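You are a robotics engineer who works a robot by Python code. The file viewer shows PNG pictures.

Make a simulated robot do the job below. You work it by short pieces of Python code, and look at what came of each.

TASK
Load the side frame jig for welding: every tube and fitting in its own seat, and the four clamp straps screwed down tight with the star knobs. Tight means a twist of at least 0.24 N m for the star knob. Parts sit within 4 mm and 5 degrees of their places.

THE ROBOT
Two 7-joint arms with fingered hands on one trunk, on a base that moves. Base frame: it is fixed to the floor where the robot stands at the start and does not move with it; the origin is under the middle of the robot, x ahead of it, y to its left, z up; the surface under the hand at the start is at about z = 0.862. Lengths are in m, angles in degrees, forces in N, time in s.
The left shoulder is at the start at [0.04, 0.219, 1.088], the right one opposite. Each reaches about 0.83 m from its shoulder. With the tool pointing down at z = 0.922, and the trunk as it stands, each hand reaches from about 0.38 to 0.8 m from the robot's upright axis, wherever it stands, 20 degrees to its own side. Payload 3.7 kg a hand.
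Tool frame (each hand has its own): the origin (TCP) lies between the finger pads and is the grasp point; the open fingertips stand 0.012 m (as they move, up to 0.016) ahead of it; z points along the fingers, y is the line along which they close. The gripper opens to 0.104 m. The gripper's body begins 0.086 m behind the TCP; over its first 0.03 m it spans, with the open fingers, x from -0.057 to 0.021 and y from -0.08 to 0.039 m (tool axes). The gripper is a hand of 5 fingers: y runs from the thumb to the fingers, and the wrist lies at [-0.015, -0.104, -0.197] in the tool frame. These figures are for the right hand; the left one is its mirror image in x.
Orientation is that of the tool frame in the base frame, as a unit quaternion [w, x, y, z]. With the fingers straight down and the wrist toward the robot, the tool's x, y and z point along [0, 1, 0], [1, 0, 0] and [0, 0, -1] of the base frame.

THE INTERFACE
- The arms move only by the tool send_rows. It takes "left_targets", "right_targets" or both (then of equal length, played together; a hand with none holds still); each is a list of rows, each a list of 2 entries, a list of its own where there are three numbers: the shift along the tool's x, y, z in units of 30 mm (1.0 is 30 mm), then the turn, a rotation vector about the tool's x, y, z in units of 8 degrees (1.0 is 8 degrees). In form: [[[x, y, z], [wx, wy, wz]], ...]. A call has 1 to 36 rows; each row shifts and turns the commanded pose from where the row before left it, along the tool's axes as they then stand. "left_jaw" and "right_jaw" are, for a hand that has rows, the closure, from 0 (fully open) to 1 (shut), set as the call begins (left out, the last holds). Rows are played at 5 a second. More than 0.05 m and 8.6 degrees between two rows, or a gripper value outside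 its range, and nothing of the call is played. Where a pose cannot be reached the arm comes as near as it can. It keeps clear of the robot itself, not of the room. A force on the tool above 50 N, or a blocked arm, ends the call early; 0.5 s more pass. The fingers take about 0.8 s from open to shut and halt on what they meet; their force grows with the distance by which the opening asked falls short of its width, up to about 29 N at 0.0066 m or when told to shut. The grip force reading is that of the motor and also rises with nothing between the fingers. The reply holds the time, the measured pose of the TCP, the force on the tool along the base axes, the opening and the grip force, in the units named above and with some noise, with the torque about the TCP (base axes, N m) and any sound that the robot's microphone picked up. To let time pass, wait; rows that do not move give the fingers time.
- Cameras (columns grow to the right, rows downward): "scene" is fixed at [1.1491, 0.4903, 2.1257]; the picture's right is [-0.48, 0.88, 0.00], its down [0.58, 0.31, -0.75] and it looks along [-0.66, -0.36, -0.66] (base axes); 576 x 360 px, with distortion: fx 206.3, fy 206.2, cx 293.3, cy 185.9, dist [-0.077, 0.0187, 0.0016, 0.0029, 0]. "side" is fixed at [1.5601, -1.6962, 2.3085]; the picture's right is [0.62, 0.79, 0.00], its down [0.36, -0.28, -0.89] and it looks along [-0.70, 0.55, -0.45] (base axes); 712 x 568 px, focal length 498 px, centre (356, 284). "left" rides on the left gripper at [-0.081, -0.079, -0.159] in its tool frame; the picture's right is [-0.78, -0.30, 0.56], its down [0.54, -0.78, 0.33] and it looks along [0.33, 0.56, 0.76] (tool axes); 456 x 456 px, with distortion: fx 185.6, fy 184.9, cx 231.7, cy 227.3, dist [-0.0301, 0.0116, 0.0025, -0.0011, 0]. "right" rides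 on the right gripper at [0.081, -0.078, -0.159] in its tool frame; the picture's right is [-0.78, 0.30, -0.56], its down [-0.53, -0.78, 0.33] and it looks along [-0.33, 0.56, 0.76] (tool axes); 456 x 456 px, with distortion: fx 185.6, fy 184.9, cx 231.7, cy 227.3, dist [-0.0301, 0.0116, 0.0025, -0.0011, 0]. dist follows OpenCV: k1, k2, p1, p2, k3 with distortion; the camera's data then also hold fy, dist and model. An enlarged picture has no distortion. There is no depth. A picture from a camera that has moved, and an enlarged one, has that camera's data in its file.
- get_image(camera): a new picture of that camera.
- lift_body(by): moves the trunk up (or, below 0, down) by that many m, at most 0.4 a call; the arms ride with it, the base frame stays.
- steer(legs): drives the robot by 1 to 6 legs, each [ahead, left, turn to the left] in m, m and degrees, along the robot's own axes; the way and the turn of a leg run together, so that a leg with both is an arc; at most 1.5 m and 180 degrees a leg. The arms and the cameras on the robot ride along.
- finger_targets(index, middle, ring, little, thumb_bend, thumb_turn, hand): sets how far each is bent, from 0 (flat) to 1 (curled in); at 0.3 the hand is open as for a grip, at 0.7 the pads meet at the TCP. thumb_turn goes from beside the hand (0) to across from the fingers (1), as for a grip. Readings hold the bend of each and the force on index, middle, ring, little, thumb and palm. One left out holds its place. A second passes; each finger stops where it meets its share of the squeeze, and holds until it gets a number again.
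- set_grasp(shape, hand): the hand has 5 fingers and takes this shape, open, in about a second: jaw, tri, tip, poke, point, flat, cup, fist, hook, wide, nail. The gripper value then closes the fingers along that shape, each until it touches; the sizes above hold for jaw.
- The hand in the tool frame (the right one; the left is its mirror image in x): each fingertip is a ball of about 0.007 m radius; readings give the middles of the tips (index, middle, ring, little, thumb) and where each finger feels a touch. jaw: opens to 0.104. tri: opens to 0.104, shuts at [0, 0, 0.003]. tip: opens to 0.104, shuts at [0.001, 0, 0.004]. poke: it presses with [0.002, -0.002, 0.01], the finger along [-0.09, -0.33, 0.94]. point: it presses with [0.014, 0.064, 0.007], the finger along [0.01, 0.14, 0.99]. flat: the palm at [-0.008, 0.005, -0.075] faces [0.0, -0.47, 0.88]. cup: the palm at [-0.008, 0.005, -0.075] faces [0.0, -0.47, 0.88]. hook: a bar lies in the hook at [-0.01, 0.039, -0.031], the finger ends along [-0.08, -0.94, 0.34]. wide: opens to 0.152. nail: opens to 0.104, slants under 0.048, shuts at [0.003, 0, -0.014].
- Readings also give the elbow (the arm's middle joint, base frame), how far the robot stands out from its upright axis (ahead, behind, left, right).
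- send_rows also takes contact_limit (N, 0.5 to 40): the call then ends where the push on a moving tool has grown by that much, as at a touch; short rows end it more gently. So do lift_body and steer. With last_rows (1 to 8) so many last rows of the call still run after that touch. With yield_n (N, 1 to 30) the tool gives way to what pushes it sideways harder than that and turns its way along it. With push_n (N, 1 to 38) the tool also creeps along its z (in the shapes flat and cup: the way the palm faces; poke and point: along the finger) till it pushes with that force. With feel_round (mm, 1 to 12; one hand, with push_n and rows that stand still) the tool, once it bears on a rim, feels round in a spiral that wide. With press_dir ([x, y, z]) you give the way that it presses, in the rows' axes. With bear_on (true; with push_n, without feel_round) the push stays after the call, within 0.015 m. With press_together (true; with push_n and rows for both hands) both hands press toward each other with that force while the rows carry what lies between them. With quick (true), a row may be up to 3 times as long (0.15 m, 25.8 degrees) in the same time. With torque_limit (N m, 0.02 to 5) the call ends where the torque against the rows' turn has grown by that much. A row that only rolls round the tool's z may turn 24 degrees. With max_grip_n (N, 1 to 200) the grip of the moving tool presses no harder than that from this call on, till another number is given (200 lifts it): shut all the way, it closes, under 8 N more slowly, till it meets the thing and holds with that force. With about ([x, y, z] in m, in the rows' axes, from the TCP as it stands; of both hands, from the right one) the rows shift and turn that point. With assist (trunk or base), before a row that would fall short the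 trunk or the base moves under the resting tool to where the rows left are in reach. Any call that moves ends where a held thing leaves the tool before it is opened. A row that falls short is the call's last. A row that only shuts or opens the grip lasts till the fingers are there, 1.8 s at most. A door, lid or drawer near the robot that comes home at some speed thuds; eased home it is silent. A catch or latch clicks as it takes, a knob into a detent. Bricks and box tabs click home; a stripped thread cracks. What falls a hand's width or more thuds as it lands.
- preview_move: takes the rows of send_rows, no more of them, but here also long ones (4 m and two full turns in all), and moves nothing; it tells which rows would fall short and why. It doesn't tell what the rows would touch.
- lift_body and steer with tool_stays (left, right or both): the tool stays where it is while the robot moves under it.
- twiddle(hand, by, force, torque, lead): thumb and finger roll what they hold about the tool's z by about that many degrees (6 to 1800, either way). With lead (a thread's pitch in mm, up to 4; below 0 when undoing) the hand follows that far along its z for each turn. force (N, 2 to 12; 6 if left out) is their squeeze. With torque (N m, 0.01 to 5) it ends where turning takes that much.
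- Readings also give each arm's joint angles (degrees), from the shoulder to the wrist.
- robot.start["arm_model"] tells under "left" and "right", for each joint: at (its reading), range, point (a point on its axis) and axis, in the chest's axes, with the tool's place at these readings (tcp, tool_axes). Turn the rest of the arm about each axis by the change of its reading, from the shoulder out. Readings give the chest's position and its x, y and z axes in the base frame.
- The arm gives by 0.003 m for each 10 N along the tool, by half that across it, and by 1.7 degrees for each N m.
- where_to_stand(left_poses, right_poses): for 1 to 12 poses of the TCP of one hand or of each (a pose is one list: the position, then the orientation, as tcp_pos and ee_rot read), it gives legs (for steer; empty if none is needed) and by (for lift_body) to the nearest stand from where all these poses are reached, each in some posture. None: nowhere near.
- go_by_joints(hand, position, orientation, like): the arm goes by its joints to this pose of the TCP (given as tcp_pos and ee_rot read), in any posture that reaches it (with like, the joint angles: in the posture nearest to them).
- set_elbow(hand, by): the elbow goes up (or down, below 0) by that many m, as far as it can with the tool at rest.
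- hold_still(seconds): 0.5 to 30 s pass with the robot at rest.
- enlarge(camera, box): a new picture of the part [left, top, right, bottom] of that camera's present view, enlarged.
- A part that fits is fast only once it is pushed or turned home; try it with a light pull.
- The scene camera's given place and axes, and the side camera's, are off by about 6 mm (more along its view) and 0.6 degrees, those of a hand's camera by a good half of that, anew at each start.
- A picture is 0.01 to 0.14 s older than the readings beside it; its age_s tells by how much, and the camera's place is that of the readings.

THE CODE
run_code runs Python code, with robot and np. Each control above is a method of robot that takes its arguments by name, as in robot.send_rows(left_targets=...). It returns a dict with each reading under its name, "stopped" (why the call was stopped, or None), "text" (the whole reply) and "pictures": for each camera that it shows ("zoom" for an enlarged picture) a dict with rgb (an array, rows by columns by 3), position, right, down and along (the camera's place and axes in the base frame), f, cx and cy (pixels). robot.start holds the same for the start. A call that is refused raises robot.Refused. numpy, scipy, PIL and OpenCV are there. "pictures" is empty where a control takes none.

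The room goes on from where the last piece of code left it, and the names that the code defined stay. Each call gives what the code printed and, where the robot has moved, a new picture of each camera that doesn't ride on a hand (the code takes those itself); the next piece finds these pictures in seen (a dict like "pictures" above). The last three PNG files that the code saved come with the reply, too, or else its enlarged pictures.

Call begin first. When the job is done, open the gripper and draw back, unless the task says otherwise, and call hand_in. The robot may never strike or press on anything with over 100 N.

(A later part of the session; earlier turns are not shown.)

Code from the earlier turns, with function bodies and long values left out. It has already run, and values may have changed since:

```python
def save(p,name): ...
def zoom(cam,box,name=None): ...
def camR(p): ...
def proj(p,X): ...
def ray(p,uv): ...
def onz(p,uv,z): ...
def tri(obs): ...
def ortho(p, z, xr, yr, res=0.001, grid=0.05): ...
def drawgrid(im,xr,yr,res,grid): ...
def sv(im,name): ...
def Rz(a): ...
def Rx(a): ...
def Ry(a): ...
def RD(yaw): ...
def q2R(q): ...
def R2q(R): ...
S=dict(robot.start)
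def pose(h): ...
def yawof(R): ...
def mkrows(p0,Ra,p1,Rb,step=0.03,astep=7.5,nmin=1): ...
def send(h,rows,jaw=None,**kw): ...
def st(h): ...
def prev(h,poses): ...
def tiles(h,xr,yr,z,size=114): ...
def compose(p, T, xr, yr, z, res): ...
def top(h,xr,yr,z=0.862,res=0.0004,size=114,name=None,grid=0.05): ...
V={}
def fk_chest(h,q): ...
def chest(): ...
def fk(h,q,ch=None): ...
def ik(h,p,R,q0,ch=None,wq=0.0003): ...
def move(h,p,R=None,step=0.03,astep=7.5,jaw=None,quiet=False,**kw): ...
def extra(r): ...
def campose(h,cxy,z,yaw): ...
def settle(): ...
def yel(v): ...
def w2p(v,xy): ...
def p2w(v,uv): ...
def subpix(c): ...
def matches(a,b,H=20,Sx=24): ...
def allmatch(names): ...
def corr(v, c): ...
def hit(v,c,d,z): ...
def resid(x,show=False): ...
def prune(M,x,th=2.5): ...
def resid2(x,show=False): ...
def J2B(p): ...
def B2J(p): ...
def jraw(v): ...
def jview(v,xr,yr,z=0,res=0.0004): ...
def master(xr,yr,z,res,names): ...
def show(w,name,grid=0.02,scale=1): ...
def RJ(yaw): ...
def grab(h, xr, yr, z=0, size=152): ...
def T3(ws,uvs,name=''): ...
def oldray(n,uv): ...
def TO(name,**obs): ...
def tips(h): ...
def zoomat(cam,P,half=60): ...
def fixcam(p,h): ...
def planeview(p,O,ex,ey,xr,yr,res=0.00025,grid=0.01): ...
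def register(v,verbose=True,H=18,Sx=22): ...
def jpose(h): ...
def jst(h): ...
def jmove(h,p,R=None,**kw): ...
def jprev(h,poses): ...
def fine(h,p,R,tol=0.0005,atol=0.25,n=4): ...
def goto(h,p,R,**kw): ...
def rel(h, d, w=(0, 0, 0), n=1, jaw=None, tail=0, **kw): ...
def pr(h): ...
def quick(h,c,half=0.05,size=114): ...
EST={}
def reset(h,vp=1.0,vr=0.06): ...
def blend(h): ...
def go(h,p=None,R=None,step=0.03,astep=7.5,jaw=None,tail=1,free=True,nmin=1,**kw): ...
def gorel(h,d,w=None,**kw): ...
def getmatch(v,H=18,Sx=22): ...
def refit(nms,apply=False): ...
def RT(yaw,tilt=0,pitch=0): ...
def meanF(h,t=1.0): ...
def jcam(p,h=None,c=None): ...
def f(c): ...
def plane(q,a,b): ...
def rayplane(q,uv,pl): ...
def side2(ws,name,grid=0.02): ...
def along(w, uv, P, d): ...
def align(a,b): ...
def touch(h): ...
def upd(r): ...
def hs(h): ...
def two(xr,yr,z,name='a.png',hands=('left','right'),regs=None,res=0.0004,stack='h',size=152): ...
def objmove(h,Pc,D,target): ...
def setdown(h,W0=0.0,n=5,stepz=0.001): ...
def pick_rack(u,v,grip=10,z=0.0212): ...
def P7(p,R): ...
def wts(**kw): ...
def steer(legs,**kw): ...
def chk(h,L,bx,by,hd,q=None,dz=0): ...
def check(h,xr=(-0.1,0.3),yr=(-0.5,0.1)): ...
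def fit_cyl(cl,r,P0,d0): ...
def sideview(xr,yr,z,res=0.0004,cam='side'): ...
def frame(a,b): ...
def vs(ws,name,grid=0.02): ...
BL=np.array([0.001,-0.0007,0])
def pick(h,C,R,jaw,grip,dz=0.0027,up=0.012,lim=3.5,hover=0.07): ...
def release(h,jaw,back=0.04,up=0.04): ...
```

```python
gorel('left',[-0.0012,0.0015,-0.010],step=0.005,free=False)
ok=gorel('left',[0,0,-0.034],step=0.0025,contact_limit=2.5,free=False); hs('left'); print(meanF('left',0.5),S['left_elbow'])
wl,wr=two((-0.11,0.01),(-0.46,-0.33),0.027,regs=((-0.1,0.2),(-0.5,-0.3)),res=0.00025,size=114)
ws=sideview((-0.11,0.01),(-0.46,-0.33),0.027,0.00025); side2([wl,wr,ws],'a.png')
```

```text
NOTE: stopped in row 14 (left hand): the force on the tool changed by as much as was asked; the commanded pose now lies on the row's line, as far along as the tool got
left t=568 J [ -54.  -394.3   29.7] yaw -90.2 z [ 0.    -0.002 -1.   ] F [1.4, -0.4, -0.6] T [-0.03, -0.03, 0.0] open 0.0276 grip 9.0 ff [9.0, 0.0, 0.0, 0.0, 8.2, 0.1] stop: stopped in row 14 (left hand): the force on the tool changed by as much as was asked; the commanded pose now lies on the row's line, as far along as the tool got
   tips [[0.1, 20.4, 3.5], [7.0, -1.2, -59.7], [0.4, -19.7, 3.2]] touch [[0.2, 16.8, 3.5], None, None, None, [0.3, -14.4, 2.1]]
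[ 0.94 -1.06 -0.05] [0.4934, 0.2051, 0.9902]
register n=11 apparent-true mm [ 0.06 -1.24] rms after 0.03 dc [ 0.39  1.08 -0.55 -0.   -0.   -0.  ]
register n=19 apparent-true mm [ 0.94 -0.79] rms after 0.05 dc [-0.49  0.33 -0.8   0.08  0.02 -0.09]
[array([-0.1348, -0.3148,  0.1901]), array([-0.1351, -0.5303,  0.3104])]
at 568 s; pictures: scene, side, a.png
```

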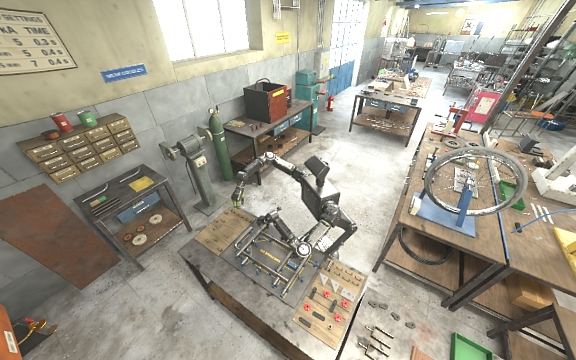

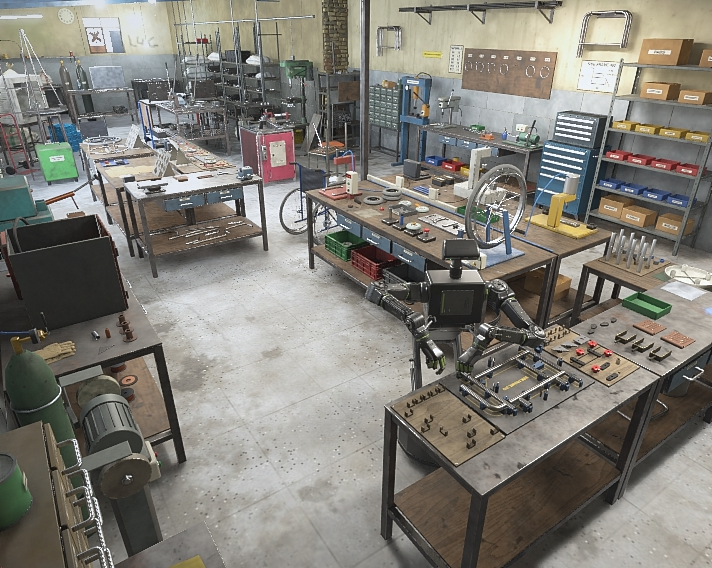

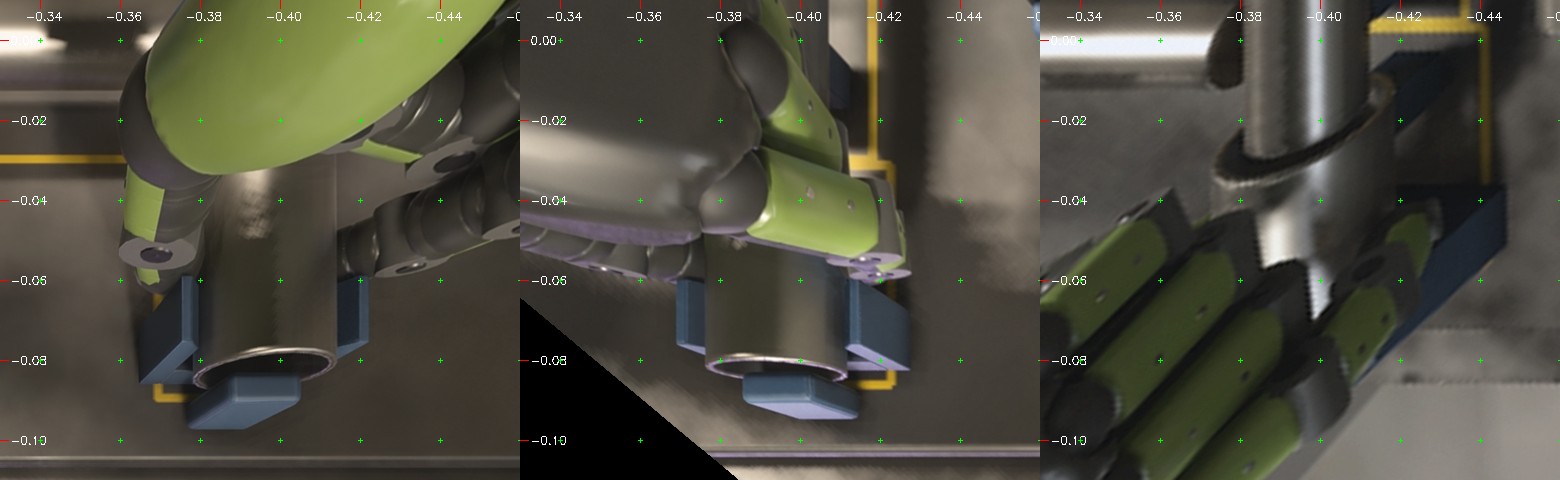

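```python
gorel('left',[0.0008,0,0],free=False); release('left',0.57,up=0.05)
(w,)=two((-0.11,0.01),(-0.46,-0.33),0.027,regs=((-0.1,0.2),(-0.5,-0.3)),res=0.00025,size=114,hands=('right',),name='b.png')
go('left',[0.08,0.0,0.12],RT(-90),tail=0)
pth=[([-0.0395,0.1525,0.09],RT(-90)),([-0.0395,0.1525,0.02],RT(-90)),([-0.0395,0.1525,0.11],RT(-90)),([0.0,0.046,0.11],RT(0,-28)),([0.0,0.046,0.03],RT(0,-28))]
t=jprev('left',pth); print(t)
if 'every' in t and pick('left',[-0.0415,0.1525,0.018],RT(-90),0.68,8,dz=0.003):
    gorel('left',[0,0,0.08],step=0.015,tail=0)
    go('left',np.array([0.0,0.0455,0.11])+BL,RT(0,-28)); go('left',np.array([0.0,0.0455,0.06])+BL,step=0.008); hs('left'); print(S['left_elbow'])
    (wl,)=two((-0.05,0.05),(-0.02,0.12),0.0575,regs=((-0.05,0.2),(-0.2,0.1)),res=0.00025,size=114,hands=('left',))
    ws=sideview((-0.05,0.05),(-0.02,0.12),0.0575,0.00025); side2([wl,ws],'a.png')
```

```text
left t=571 J [ -52.7 -393.6   30. ] yaw -90.2 z [-0.002 -0.002 -1.   ] F [0.7, 0.4, -0.3] T [0.0, -0.02, -0.02] open 0.0447 grip 0.1 ff [0.0, 0.0, 0.1, 0.0, 0.1, 0.0] stop: None
   tips [[-0.1, 29.4, 4.3], [8.5, -2.4, -48.3], [-0.4, -30.0, 2.7]] touch [None, None, None, None, None]
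register n=5 apparent-true mm [ 0.93 -1.08] rms after 0.09 dc [-0.21  0.15 -1.12  0.03 -0.02 -0.09]
[array([-0.1351, -0.5304,  0.311 ])]
every row is in reach
left t=584 J [-40.2 152.6  22.1] yaw -90.2 z [-0.006 -0.    -1.   ] F [0.0, 0.8, -0.2] T [-0.01, 0.02, 0.02] open 0.0348 grip 0.1 ff [0.1, 0.0, 0.0, 0.0, 0.0, 0.1] stop: None
   tips [[0.4, 24.5, 3.6], [8.5, -2.4, -48.3], [-0.3, -24.9, 3.4]] touch [None, None, None, None, None]
   target [-40.5 151.8  21. ] elbow z 1.1678
left t=586 J [-39.9 152.5  21.7] yaw -90.2 z [-0.006 -0.002 -1.   ] F [-0.5, -2.8, 0.5] T [0.0, 0.0, 0.0] open 0.0174 grip 8.3 ff [8.5, 0.1, 0.0, 0.1, 6.4, 0.0] stop: None
   tips [[1.0, 14.7, 3.6], [8.0, -2.9, -53.3], [0.1, -17.0, 2.3]] touch [[0.1, 11.7, 4.3], None, None, None, [0.1, -10.6, 3.0]]
[ 0.01  0.13 -0.54]
left t=588 J [-40.1 152.1  32.9] yaw -90.2 z [-0.006 -0.    -1.   ] F [0.1, 0.2, -0.1] T [-0.01, 0.0, -0.01] open 0.0173 grip 8.3 ff [7.3, 0.0, 0.0, 0.0, 7.5, 0.0] stop: None
   tips [[0.7, 13.7, 3.9], [7.8, -1.6, -59.2], [-0.2, -18.3, 2.5]] touch [[0.5, 9.6, 3.0], None, None, None, [0.0, -12.3, 3.5]]
left t=595 J [ 1.7 44.5 61.4] yaw 0.1 z [-0.467 -0.001 -0.884] F [-0.4, 0.5, -0.6] T [0.02, 0.0, 0.03] open 0.0162 grip 8.0 ff [7.4, 0.0, 0.0, 0.0, 7.1, 0.0] stop: None
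   tips [[-1.6, 14.4, 4.4], [7.8, -1.6, -59.2], [0.0, -16.8, 3.2]] touch [[-0.4, 9.9, 4.8], None, None, None, [-0.5, -11.9, 3.3]]
[0.3389, 0.4921, 1.2847]
register n=30 apparent-true mm [ 1.24 -0.05] rms after 0.04 dc [ 0.33  1.3  -0.34  0.01  0.01  0.01]
[array([ 0.0079, -0.0361,  0.2382])]
at 595 s; pictures: scene, side, b.png, a.png
```

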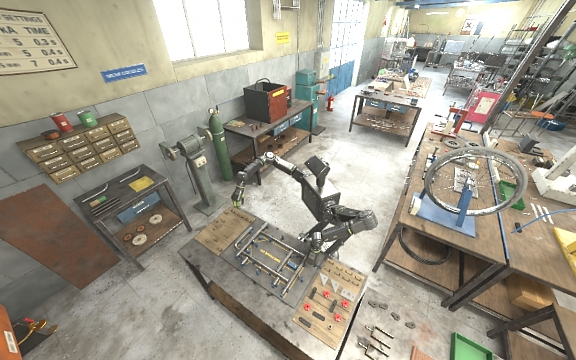

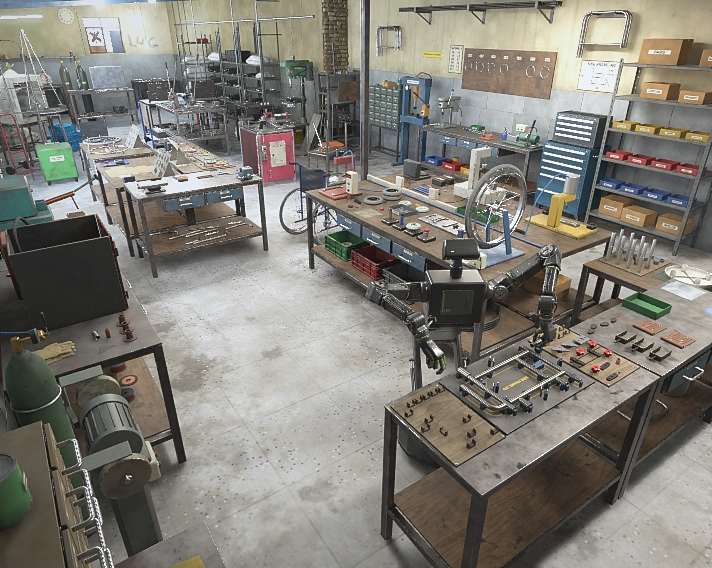

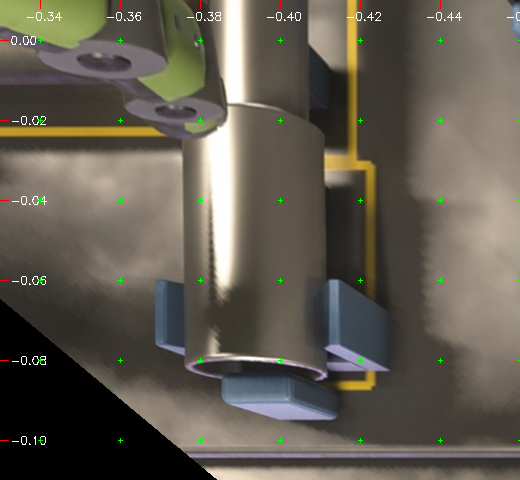

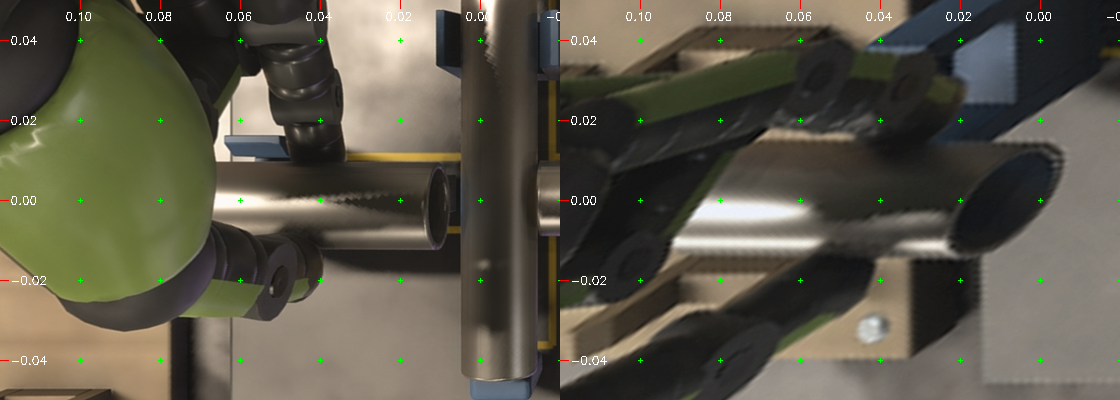

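```python
gorel('left',[0.0013,0.0016,-0.006],step=0.005,free=False)
ok=gorel('left',[0,0,-0.030],step=0.0025,contact_limit=2.5,free=False); hs('left')
if jpose('left')[0][2]<0.032:
    release('left',0.68)
go('left',[0.01,0.12,0.12],RT(-10,-20))
(w,)=two((-0.05,0.05),(-0.02,0.12),0.027,regs=((-0.05,0.2),(-0.2,0.1)),res=0.00025,size=114,hands=('left',),name='b.png')
```

```text
NOTE: stopped in row 11 (left hand): the force on the tool changed by as much as was asked; the commanded pose now lies on the row's line, as far along as the tool got
left t=599 J [ 2.5 46.2 33.5] yaw 0.1 z [-0.468  0.    -0.884] F [0.7, -1.1, -1.4] T [-0.02, -0.01, -0.02] open 0.016 grip 8.4 ff [7.9, 0.0, 0.0, 0.0, 6.8, 0.1] stop: stopped in row 11 (left hand): the force on the tool changed by as much as was asked; the commanded pose now lies on the row's line, as far along as the tool got
   tips [[-1.2, 15.2, 5.4], [7.8, -1.6, -59.2], [-0.6, -17.2, 2.7]] touch [[-0.3, 9.3, 3.7], None, None, None, [-0.5, -11.9, 3.3]]
register n=32 apparent-true mm [0.94 1.06] rms after 0.03 dc [ 0.46  0.37 -0.67  0.02  0.08  0.03]
[array([-0.0231,  0.0425,  0.296 ])]
at 600 s; pictures: scene, side, b.png
```

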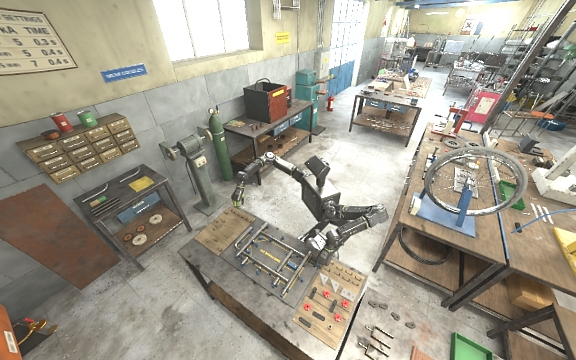

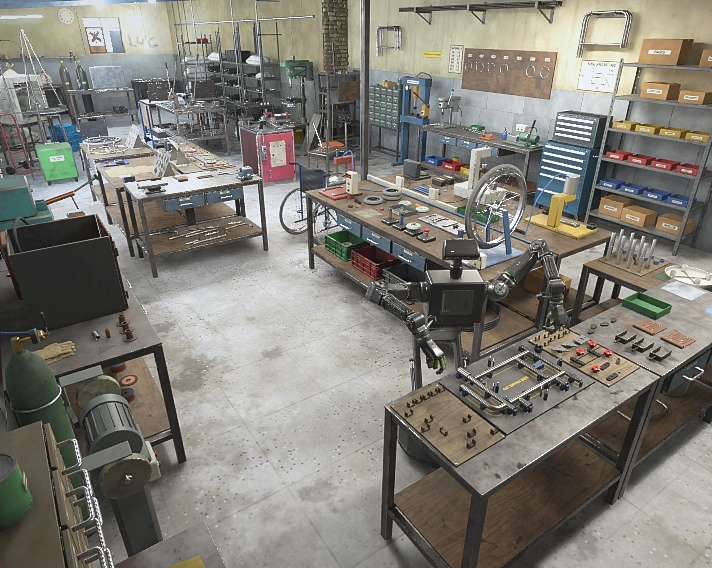

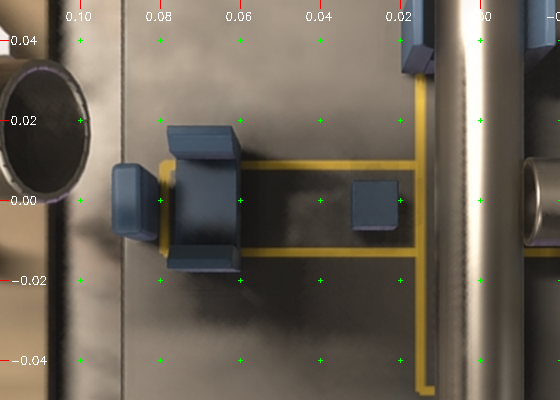

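```python
hs('left')
go('left',np.array([0.0013,0.047,0.10])+BL,RT(0,-28)); go('left',np.array([0.0013,0.047,0.052])+BL,step=0.008); hs('left')
(wl,)=two((-0.05,0.05),(-0.02,0.12),0.05,regs=((-0.05,0.2),(-0.2,0.1)),res=0.00025,size=114,hands=('left',))
ws=sideview((-0.05,0.05),(-0.02,0.12),0.05,0.00025)
print(jprev('right',[([-0.02,-0.25,0.17],RT(70))]))
side2([wl,ws],'a.png')
sv(zoomat('scene',pose('left')[0],24)['rgb'],'b.png')
```

```text
left t=600 J [  7.9 118.3 118.4] yaw -9.9 z [-0.343  0.058 -0.938] F [-0.4, 0.3, -0.5] T [0.01, -0.02, -0.01] open 0.016 grip 8.3 ff [7.4, 0.0, 0.0, 0.0, 7.2, 0.0] stop: None
   tips [[-1.2, 14.2, 4.1], [7.8, -1.6, -59.2], [-0.6, -17.2, 2.7]] touch [[-0.3, 10.7, 3.9], None, None, None, [-1.3, -11.2, 3.0]]
left t=603 J [ 4.2 46.5 51.7] yaw -0.1 z [-0.468  0.001 -0.884] F [0.8, 0.3, -0.3] T [0.04, -0.01, -0.03] open 0.016 grip 8.0 ff [7.8, 0.0, 0.0, 0.0, 7.2, 0.0] stop: None
   tips [[-1.2, 14.2, 4.1], [7.8, -1.6, -59.2], [0.8, -16.1, 2.7]] touch [[-0.3, 9.6, 4.4], None, None, None, [-1.6, -12.7, 2.2]]
register n=29 apparent-true mm [0.13 0.57] rms after 0.03 dc [ 0.24  0.23 -0.47  0.01  0.03 -0.03]
[array([ 0.0096, -0.0339,  0.2284])]
right hand would fall short: row 2, 3 (row 2: joint 1, 2 at its end (1 is at the shoulder); short by 0.052 m and 9.0 degrees; another posture of the arm reaches the last pose; with assist the robot looks for a place from which the rows are in reach)
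at 603 s; pictures: scene, side, a.png, b.png
```

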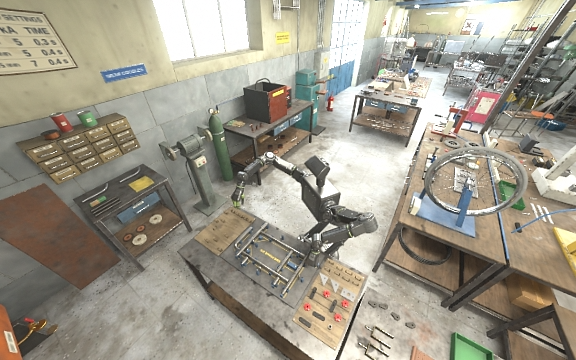

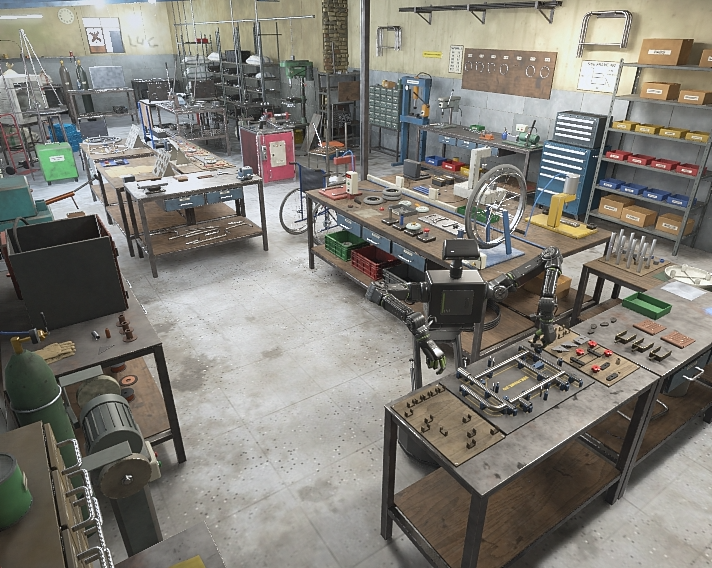

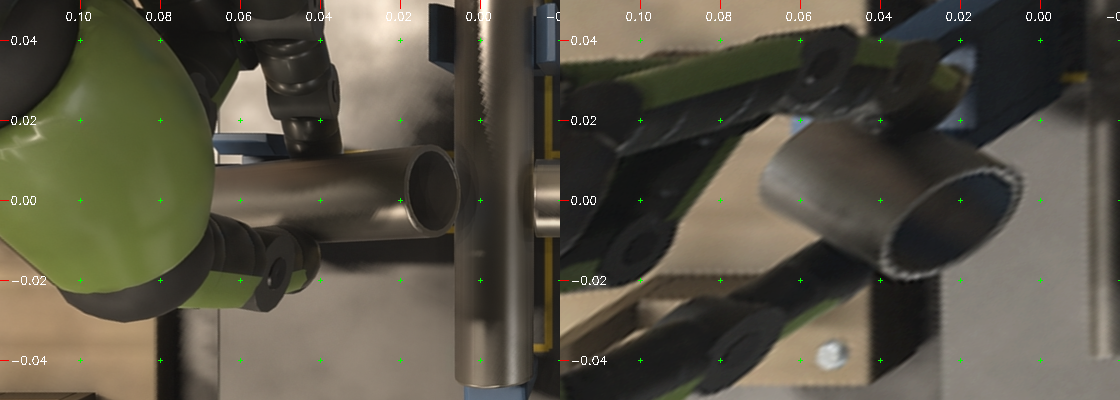

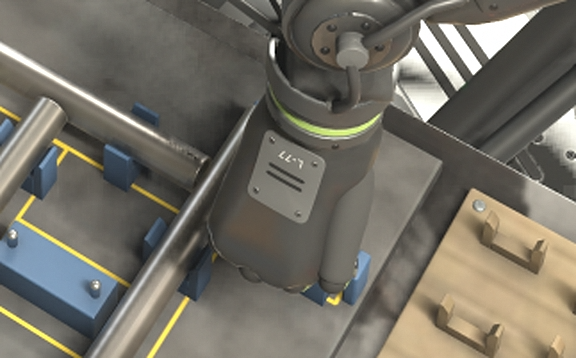

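```python
E=T3([wl,ws],[(432,191),(394,222)],'end')
Pt,dt=fit_cyl([(wl,[(220,167),(420,145),(325,243),(430,237)]),(ws,[(205,200),(330,268),(385,137),(450,166)])],0.011,[0.0,0.046,0.05],[0,1,-0.25]); print(np.degrees(dt))
p,R=jpose('left'); print('pinch',p-BL+0.003*R[:,2], along(wl,(432,191),Pt,dt))
```

```text
end        [ 2.5  9.5 59.1] res [0.2 0.2]
axis P [-0.4 44.8 45. ] d [-0.0826  0.9256 -0.3693] res [ 0.   0.   0.1 -0.  -0.4 -0.6 -0.8 -0.1]
[ -4.7334  53.0351 -21.1585]
pinch [0.0018 0.0472 0.049 ] [0.0028 0.0097 0.059 ]
at 603 s; pictures: none, as the robot has not moved
```

```python
dt=np.array([-0.07,0.95,-0.30]);dt/=np.linalg.norm(dt)
p,Rn,off=objmove('left',E,align(dt,[0,1,0]),[0.0,0.0125,0.052]); print(off)
go('left',p,Rn,step=0.004,astep=2); hs('left')
(wl,)=two((-0.05,0.05),(-0.02,0.12),0.052,regs=((-0.05,0.2),(-0.2,0.1)),res=0.00025,size=114,hands=('left',))
ws=sideview((-0.05,0.05),(-0.02,0.12),0.052,0.00025); side2([wl,ws],'a.png')
```

```text
[0.003  0.0372 0.0042]
left t=605 J [ 3.5 48.5 55.3] yaw -0.0 z [-0.458  0.302 -0.836] F [0.2, -0.2, -0.5] T [0.0, -0.05, -0.02] open 0.016 grip 8.1 ff [7.3, 0.1, 0.1, 0.1, 6.9, 0.0] stop: None
   tips [[-1.2, 14.2, 4.1], [7.8, -1.6, -59.2], [-0.7, -17.3, 2.9]] touch [[0.5, 10.5, 3.1], None, None, None, [-2.3, -12.6, 3.2]]
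register n=6 apparent-true mm [-1.49  0.27] rms after 0.09 dc [-1.05 -0.54 -0.81 -0.02  0.01 -0.02]
[array([ 0.0014, -0.0815,  0.2012])]
at 605 s; pictures: scene, side, a.png
```

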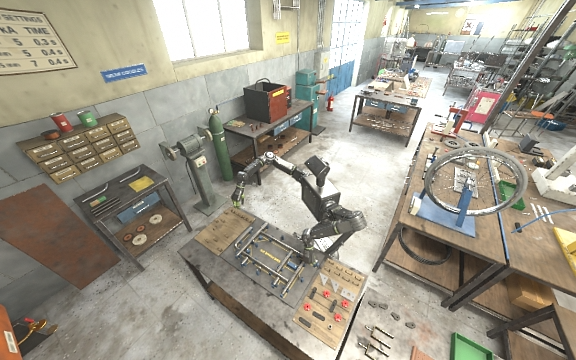

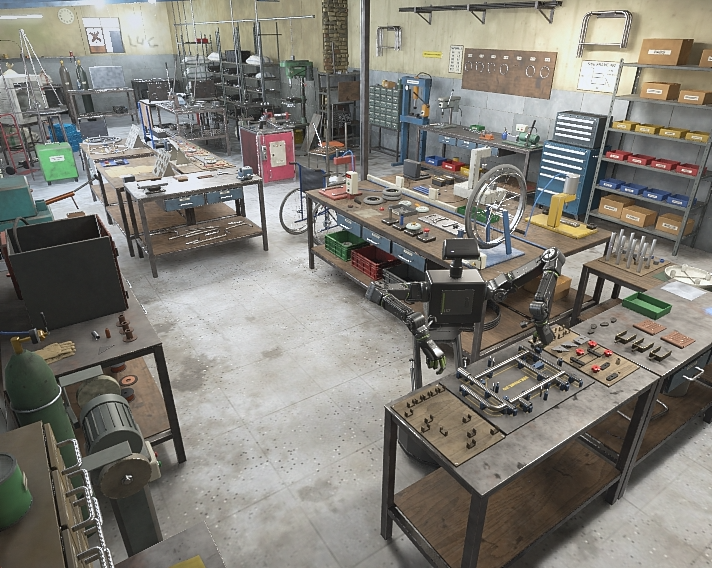

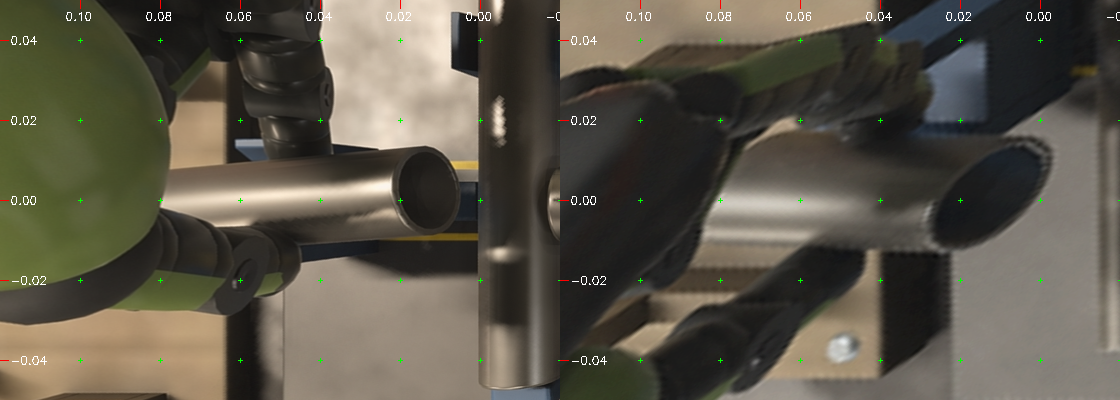

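```python
E=T3([wl,ws],[(426,190),(430,192)],'end')
Pt,dt=fit_cyl([(wl,[(170,170),(420,146),(305,244),(430,234)]),(ws,[(150,243),(370,250),(250,131),(460,136)])],0.011,[0.0,0.046,0.05],[0,1,0]); print(np.degrees(dt))
p,Rn,off=objmove('left',E,align(dt,[0,1,0]),[0.0,0.0130,0.048]); print(off)
go('left',p,Rn,step=0.003,astep=2,free=False); hs('left')
ok=gorel('left',[0,0,-0.025],step=0.002,contact_limit=2.5,free=False); hs('left'); print(jpose('left')[0]-off)
(wl,)=two((-0.05,0.05),(-0.02,0.12),0.027,regs=((-0.05,0.2),(-0.2,0.1)),res=0.00025,size=114,hands=('left',))
ws=sideview((-0.05,0.05),(-0.02,0.12),0.027,0.00025); side2([wl,ws],'a.png')
```

```text
end        [ 2.2 12.9 52.2] res [0.5 0.5]
axis P [-0.2 46.  48.8] d [-0.0787  0.9897 -0.1193] res [ 0.  -0.   0.  -0.1 -0.2 -0.2 -0.3 -0.1]
[-4.5065 56.7076 -6.8367]
[0.0038 0.0355 0.0081]
left t=607 J [ 4.3 47.9 54.6] yaw -2.8 z [-0.426  0.431 -0.795] F [-0.4, -0.1, -0.3] T [-0.03, -0.01, -0.03] open 0.016 grip 8.4 ff [7.3, 0.0, 0.0, 0.0, 7.1, 0.0] stop: None
   tips [[-1.2, 14.2, 4.1], [7.8, -1.6, -59.2], [-0.7, -17.3, 2.9]] touch [[-0.3, 9.9, 3.8], None, None, None, [-1.2, -12.3, 3.4]]
NOTE: stopped in row 14 (left hand): the force on the tool changed by as much as was asked; the commanded pose now lies on the row's line, as far along as the tool got
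left t=610 J [ 3.6 47.9 34.2] yaw -2.7 z [-0.428  0.432 -0.794] F [-0.8, -1.0, 0.6] T [-0.02, 0.01, 0.02] open 0.016 grip 8.0 ff [6.5, 0.0, 0.0, 0.0, 8.0, 0.0] stop: stopped in row 14 (left hand): the force on the tool changed by as much as was asked; the commanded pose now lies on the row's line, as far along as the tool got
   tips [[-1.2, 14.2, 4.1], [7.8, -1.6, -59.2], [-0.8, -16.8, 3.2]] touch [[0.4, 10.3, 5.0], None, None, None, [-0.7, -12.4, 2.6]]
[-0.0002  0.0123  0.0261]
register n=3 apparent-true mm [-0.5   0.22] rms after 0.06 dc [-0.23 -0.74 -0.37 -0.05  0.09 -0.06]
[array([-0.0084, -0.0981,  0.1617])]
at 610 s; pictures: scene, side, a.png
```

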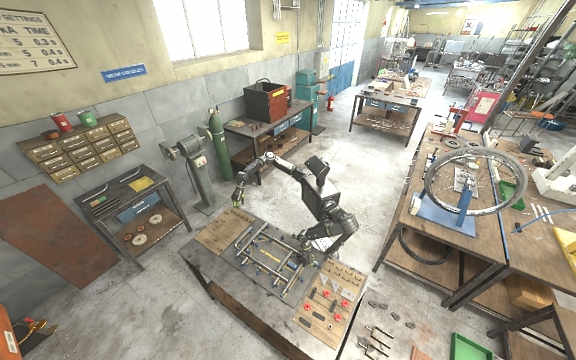

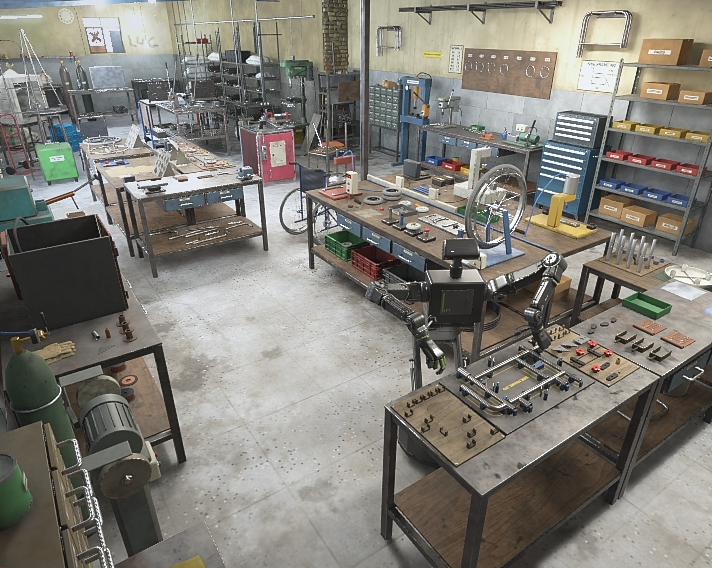

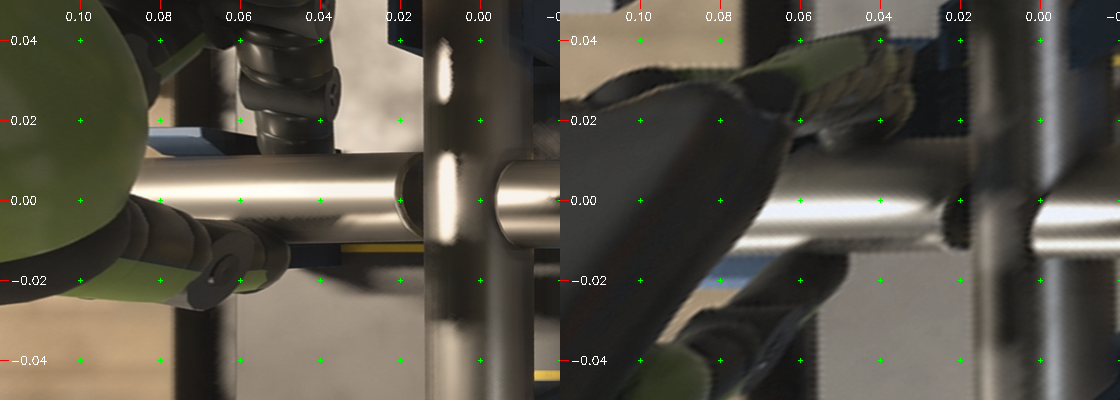

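```python
release('left',0.68)
go('left',[0.01,0.12,0.12],RT(-10,-20))
(w,)=two((-0.05,0.05),(-0.02,0.12),0.027,regs=((-0.05,0.2),(-0.2,0.1)),res=0.00025,size=114,hands=('left',),name='b.png')
pth=[([0.16,0.14,0.11],RT(-70)),([0.18,0.28,0.11],RT(-60))]; print(jprev('left',pth))
for n,(p,R) in zip(('g1','g2'),pth):
    go('left',p,R); settle(); V[n]=grab('left',(0.0,0.16),(0.1,0.39),size=114)
wg=[jview(V[n],(0.02,0.12),(0.10,0.38),0.012,0.00025) for n in ('g1','g2','f4')]; vs(wg,'a.png')
```

```text
left t=612 J [ 4.2 48.8 31. ] yaw -2.7 z [-0.428  0.432 -0.794] F [-0.8, 0.3, -0.4] T [-0.01, 0.02, -0.04] open 0.0323 grip 0.0 ff [0.0, 0.0, 0.0, 0.0, 0.0, 0.0] stop: None
   tips [[-0.8, 24.2, 5.0], [9.7, -4.0, -48.0], [0.4, -24.9, 3.3]] touch [None, None, None, None, None]
register n=30 apparent-true mm [-0.63 -0.61] rms after 0.03 dc [-0.2  -0.35  0.86 -0.02  0.02 -0.07]
[array([-0.0222,  0.0446,  0.2952])]
every row is in reach
[array([0.0577, 0.1861, 0.2675]), array([0.0716, 0.3057, 0.2681]), array([-0.0189,  0.2225,  0.2874])]
at 621 s; pictures: scene, side, b.png, a.png
```

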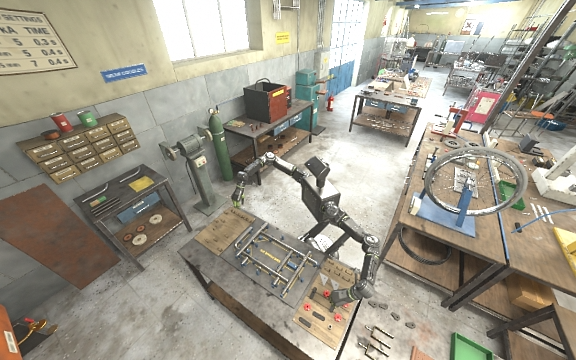

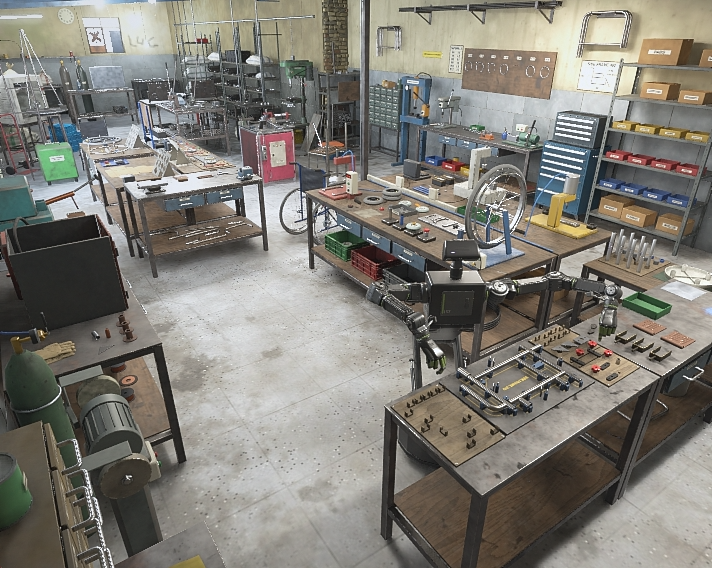

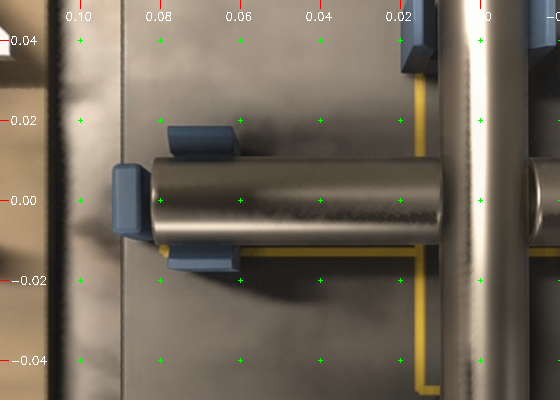

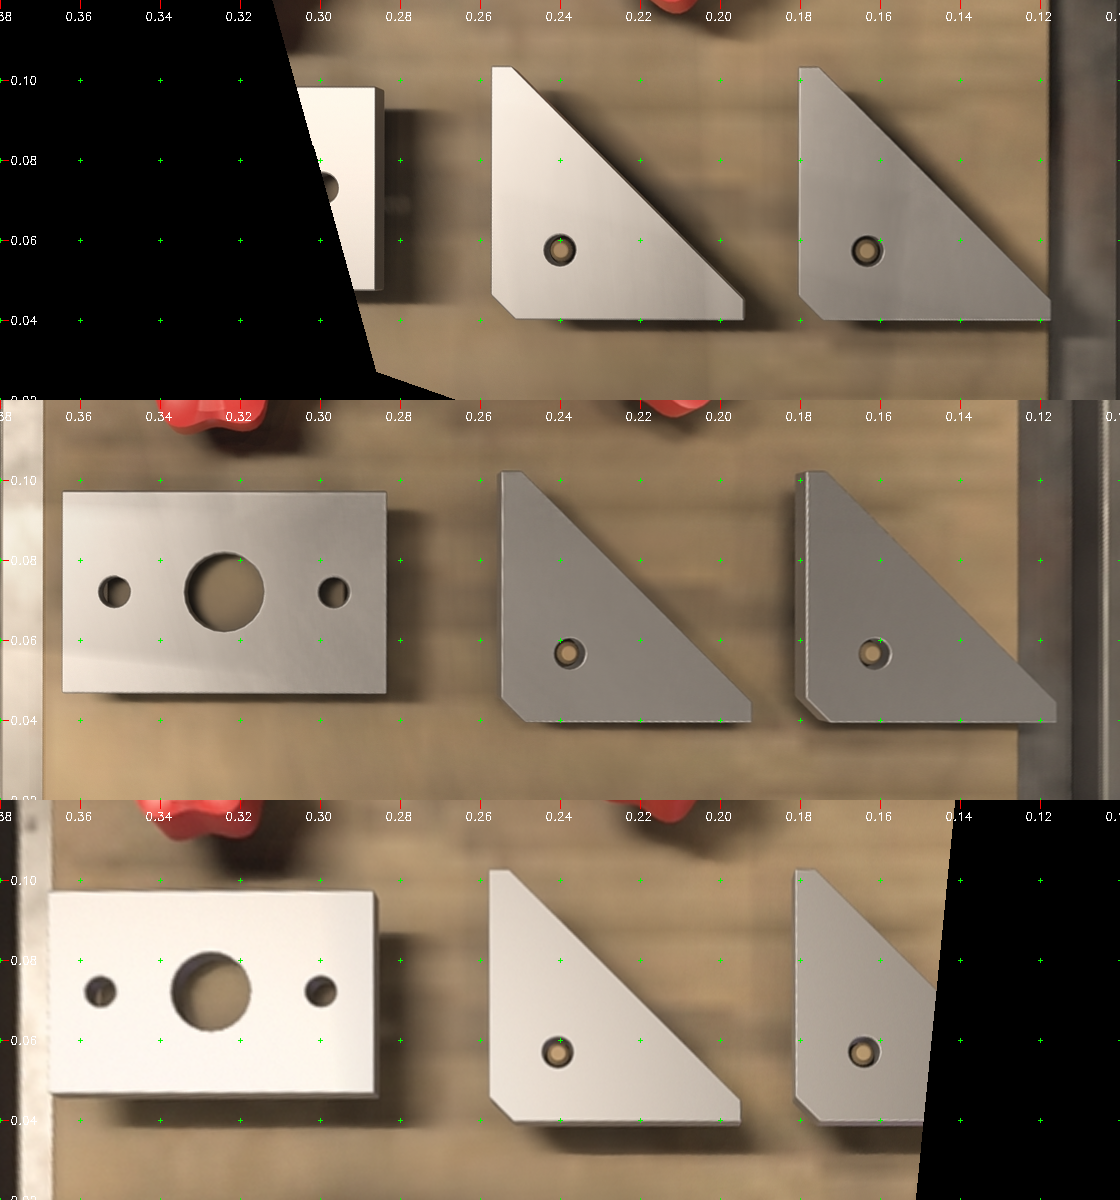

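```python
go('left',[0.27,0.24,0.11],RT(-50)); settle(); V['g3']=grab('left',(0.1,0.36),(0.1,0.39),size=114)
wk=[jview(V[n],(0.10,0.36),(0.11,0.38),0.021,0.0004) for n in ('g2','g3')]; side2(wk,'a.png'); print([w['position'] for w in wk])
sv(zoomat('side',J2B([0.2,0.25,0.0]),45)['rgb'],'b.png')
```

```text
[array([0.0716, 0.3057, 0.2681]), array([0.1586, 0.2497, 0.2692])]
at 623 s; pictures: scene, side, a.png, b.png
```

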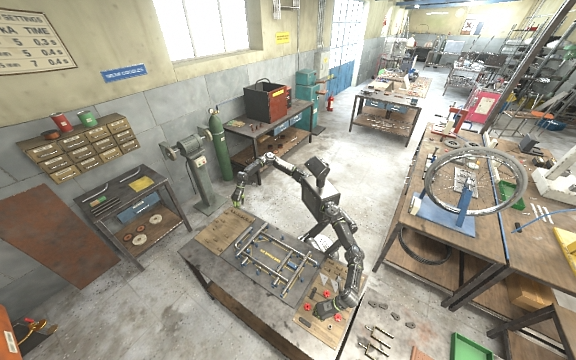

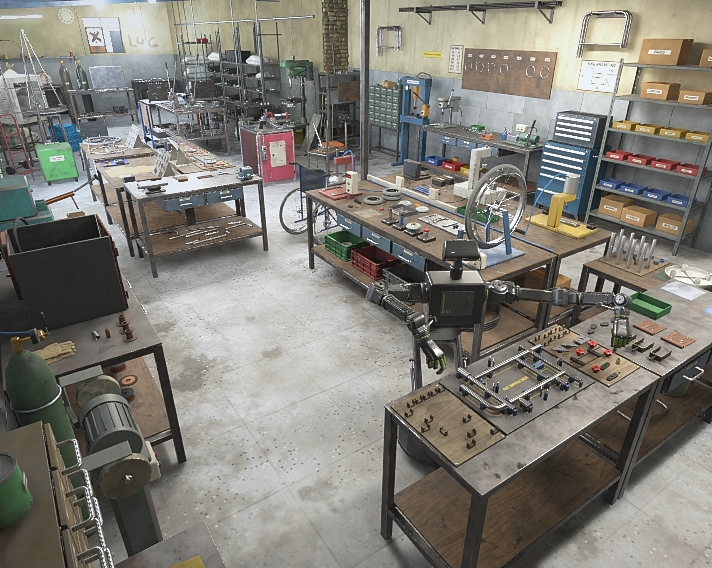

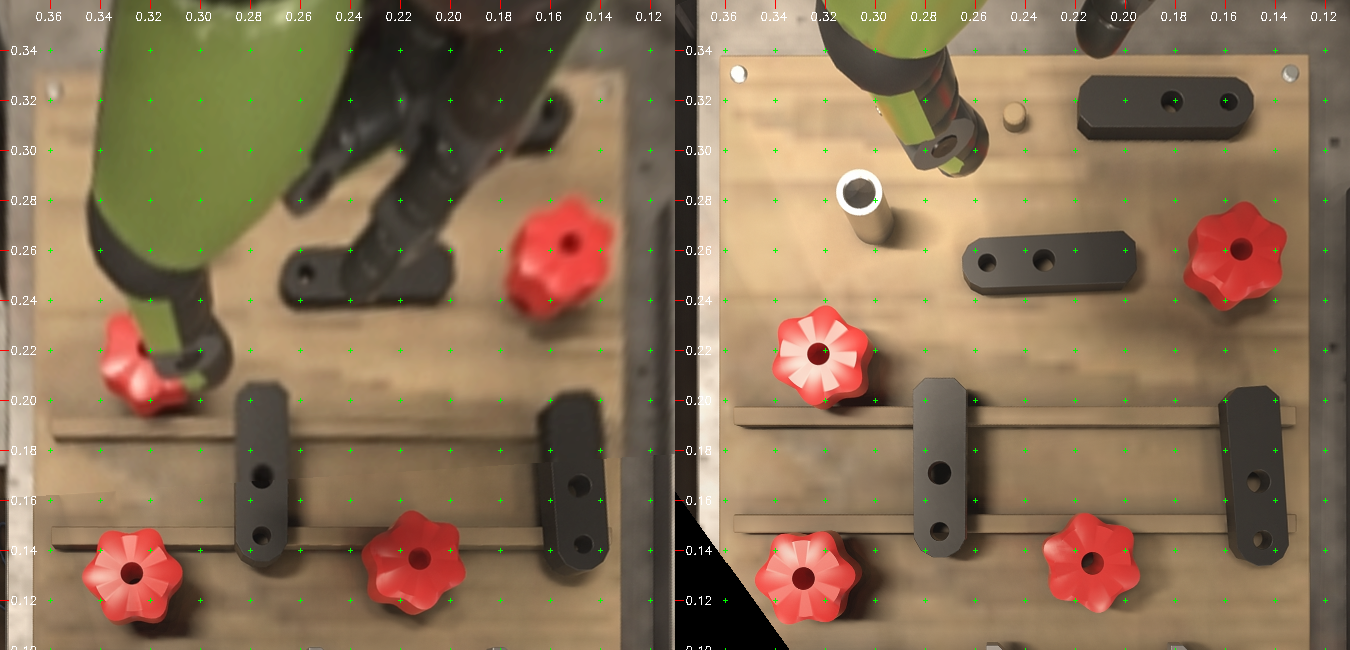

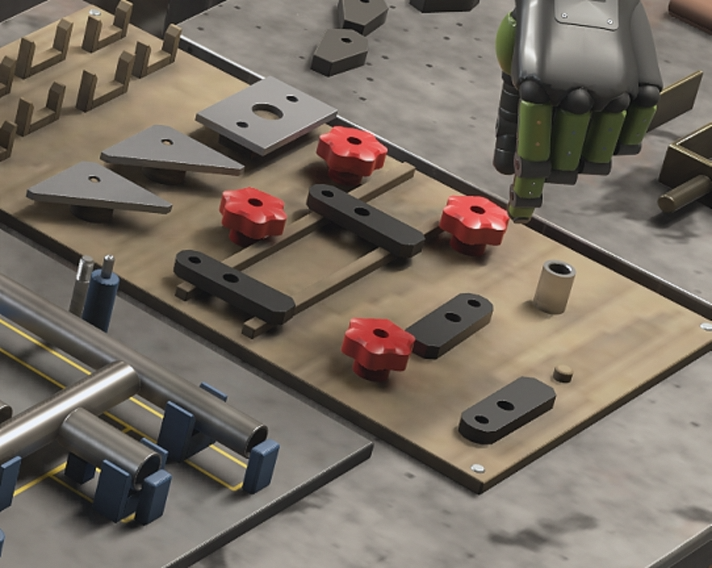

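```python
ok=pick('left',np.array([0.1297,0.3278,0.017])-BL,RT(-60),0.55,7,dz=0.003)
sv(zoomat('left',pose('left')[0],50)['rgb'],'a.png'); sv(zoomat('side',pose('left')[0],40)['rgb'],'b.png')
```

```text
left t=629 J [129.2 326.7  20.8] yaw -59.8 z [-0.002 -0.001 -1.   ] F [0.7, -0.1, -0.3] T [-0.01, -0.01, -0.02] open 0.0465 grip 0.0 ff [0.0, 0.0, 0.1, 0.1, 0.0, 0.1] stop: None
   tips [[-0.1, 30.7, 4.3], [9.7, -4.0, -48.0], [-0.4, -31.1, 3.0]] touch [None, None, None, None, None]
   target [129.7 327.8  20. ] elbow z 1.1292
left t=631 J [129.1 326.7  20.6] yaw -59.8 z [-0.002 -0.001 -1.   ] F [-0.8, 0.1, 0.5] T [0.01, 0.0, -0.01] open 0.0307 grip 6.9 ff [6.0, 0.0, 0.0, 0.0, 6.0, 0.1] stop: None
   tips [[0.0, 21.3, 3.9], [7.9, -4.1, -54.5], [-0.5, -22.5, 3.5]] touch [[-0.7, 17.3, 3.7], None, None, None, [-0.1, -15.7, 3.3]]
[-0.26  0.   -0.39]
left t=633 J [128.5 326.8  31.4] yaw -59.8 z [-0.002 -0.001 -1.   ] F [1.0, -0.1, 0.2] T [-0.02, 0.01, 0.0] open 0.0306 grip 6.9 ff [5.9, 0.0, 0.0, 0.0, 6.0, 0.0] stop: None
   tips [[0.0, 21.3, 3.9], [8.5, -1.8, -58.7], [-0.5, -22.5, 3.5]] touch [[-0.4, 16.8, 4.1], None, None, None, [-0.6, -15.4, 2.8]]
at 633 s; pictures: scene, side, a.png, b.png
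```

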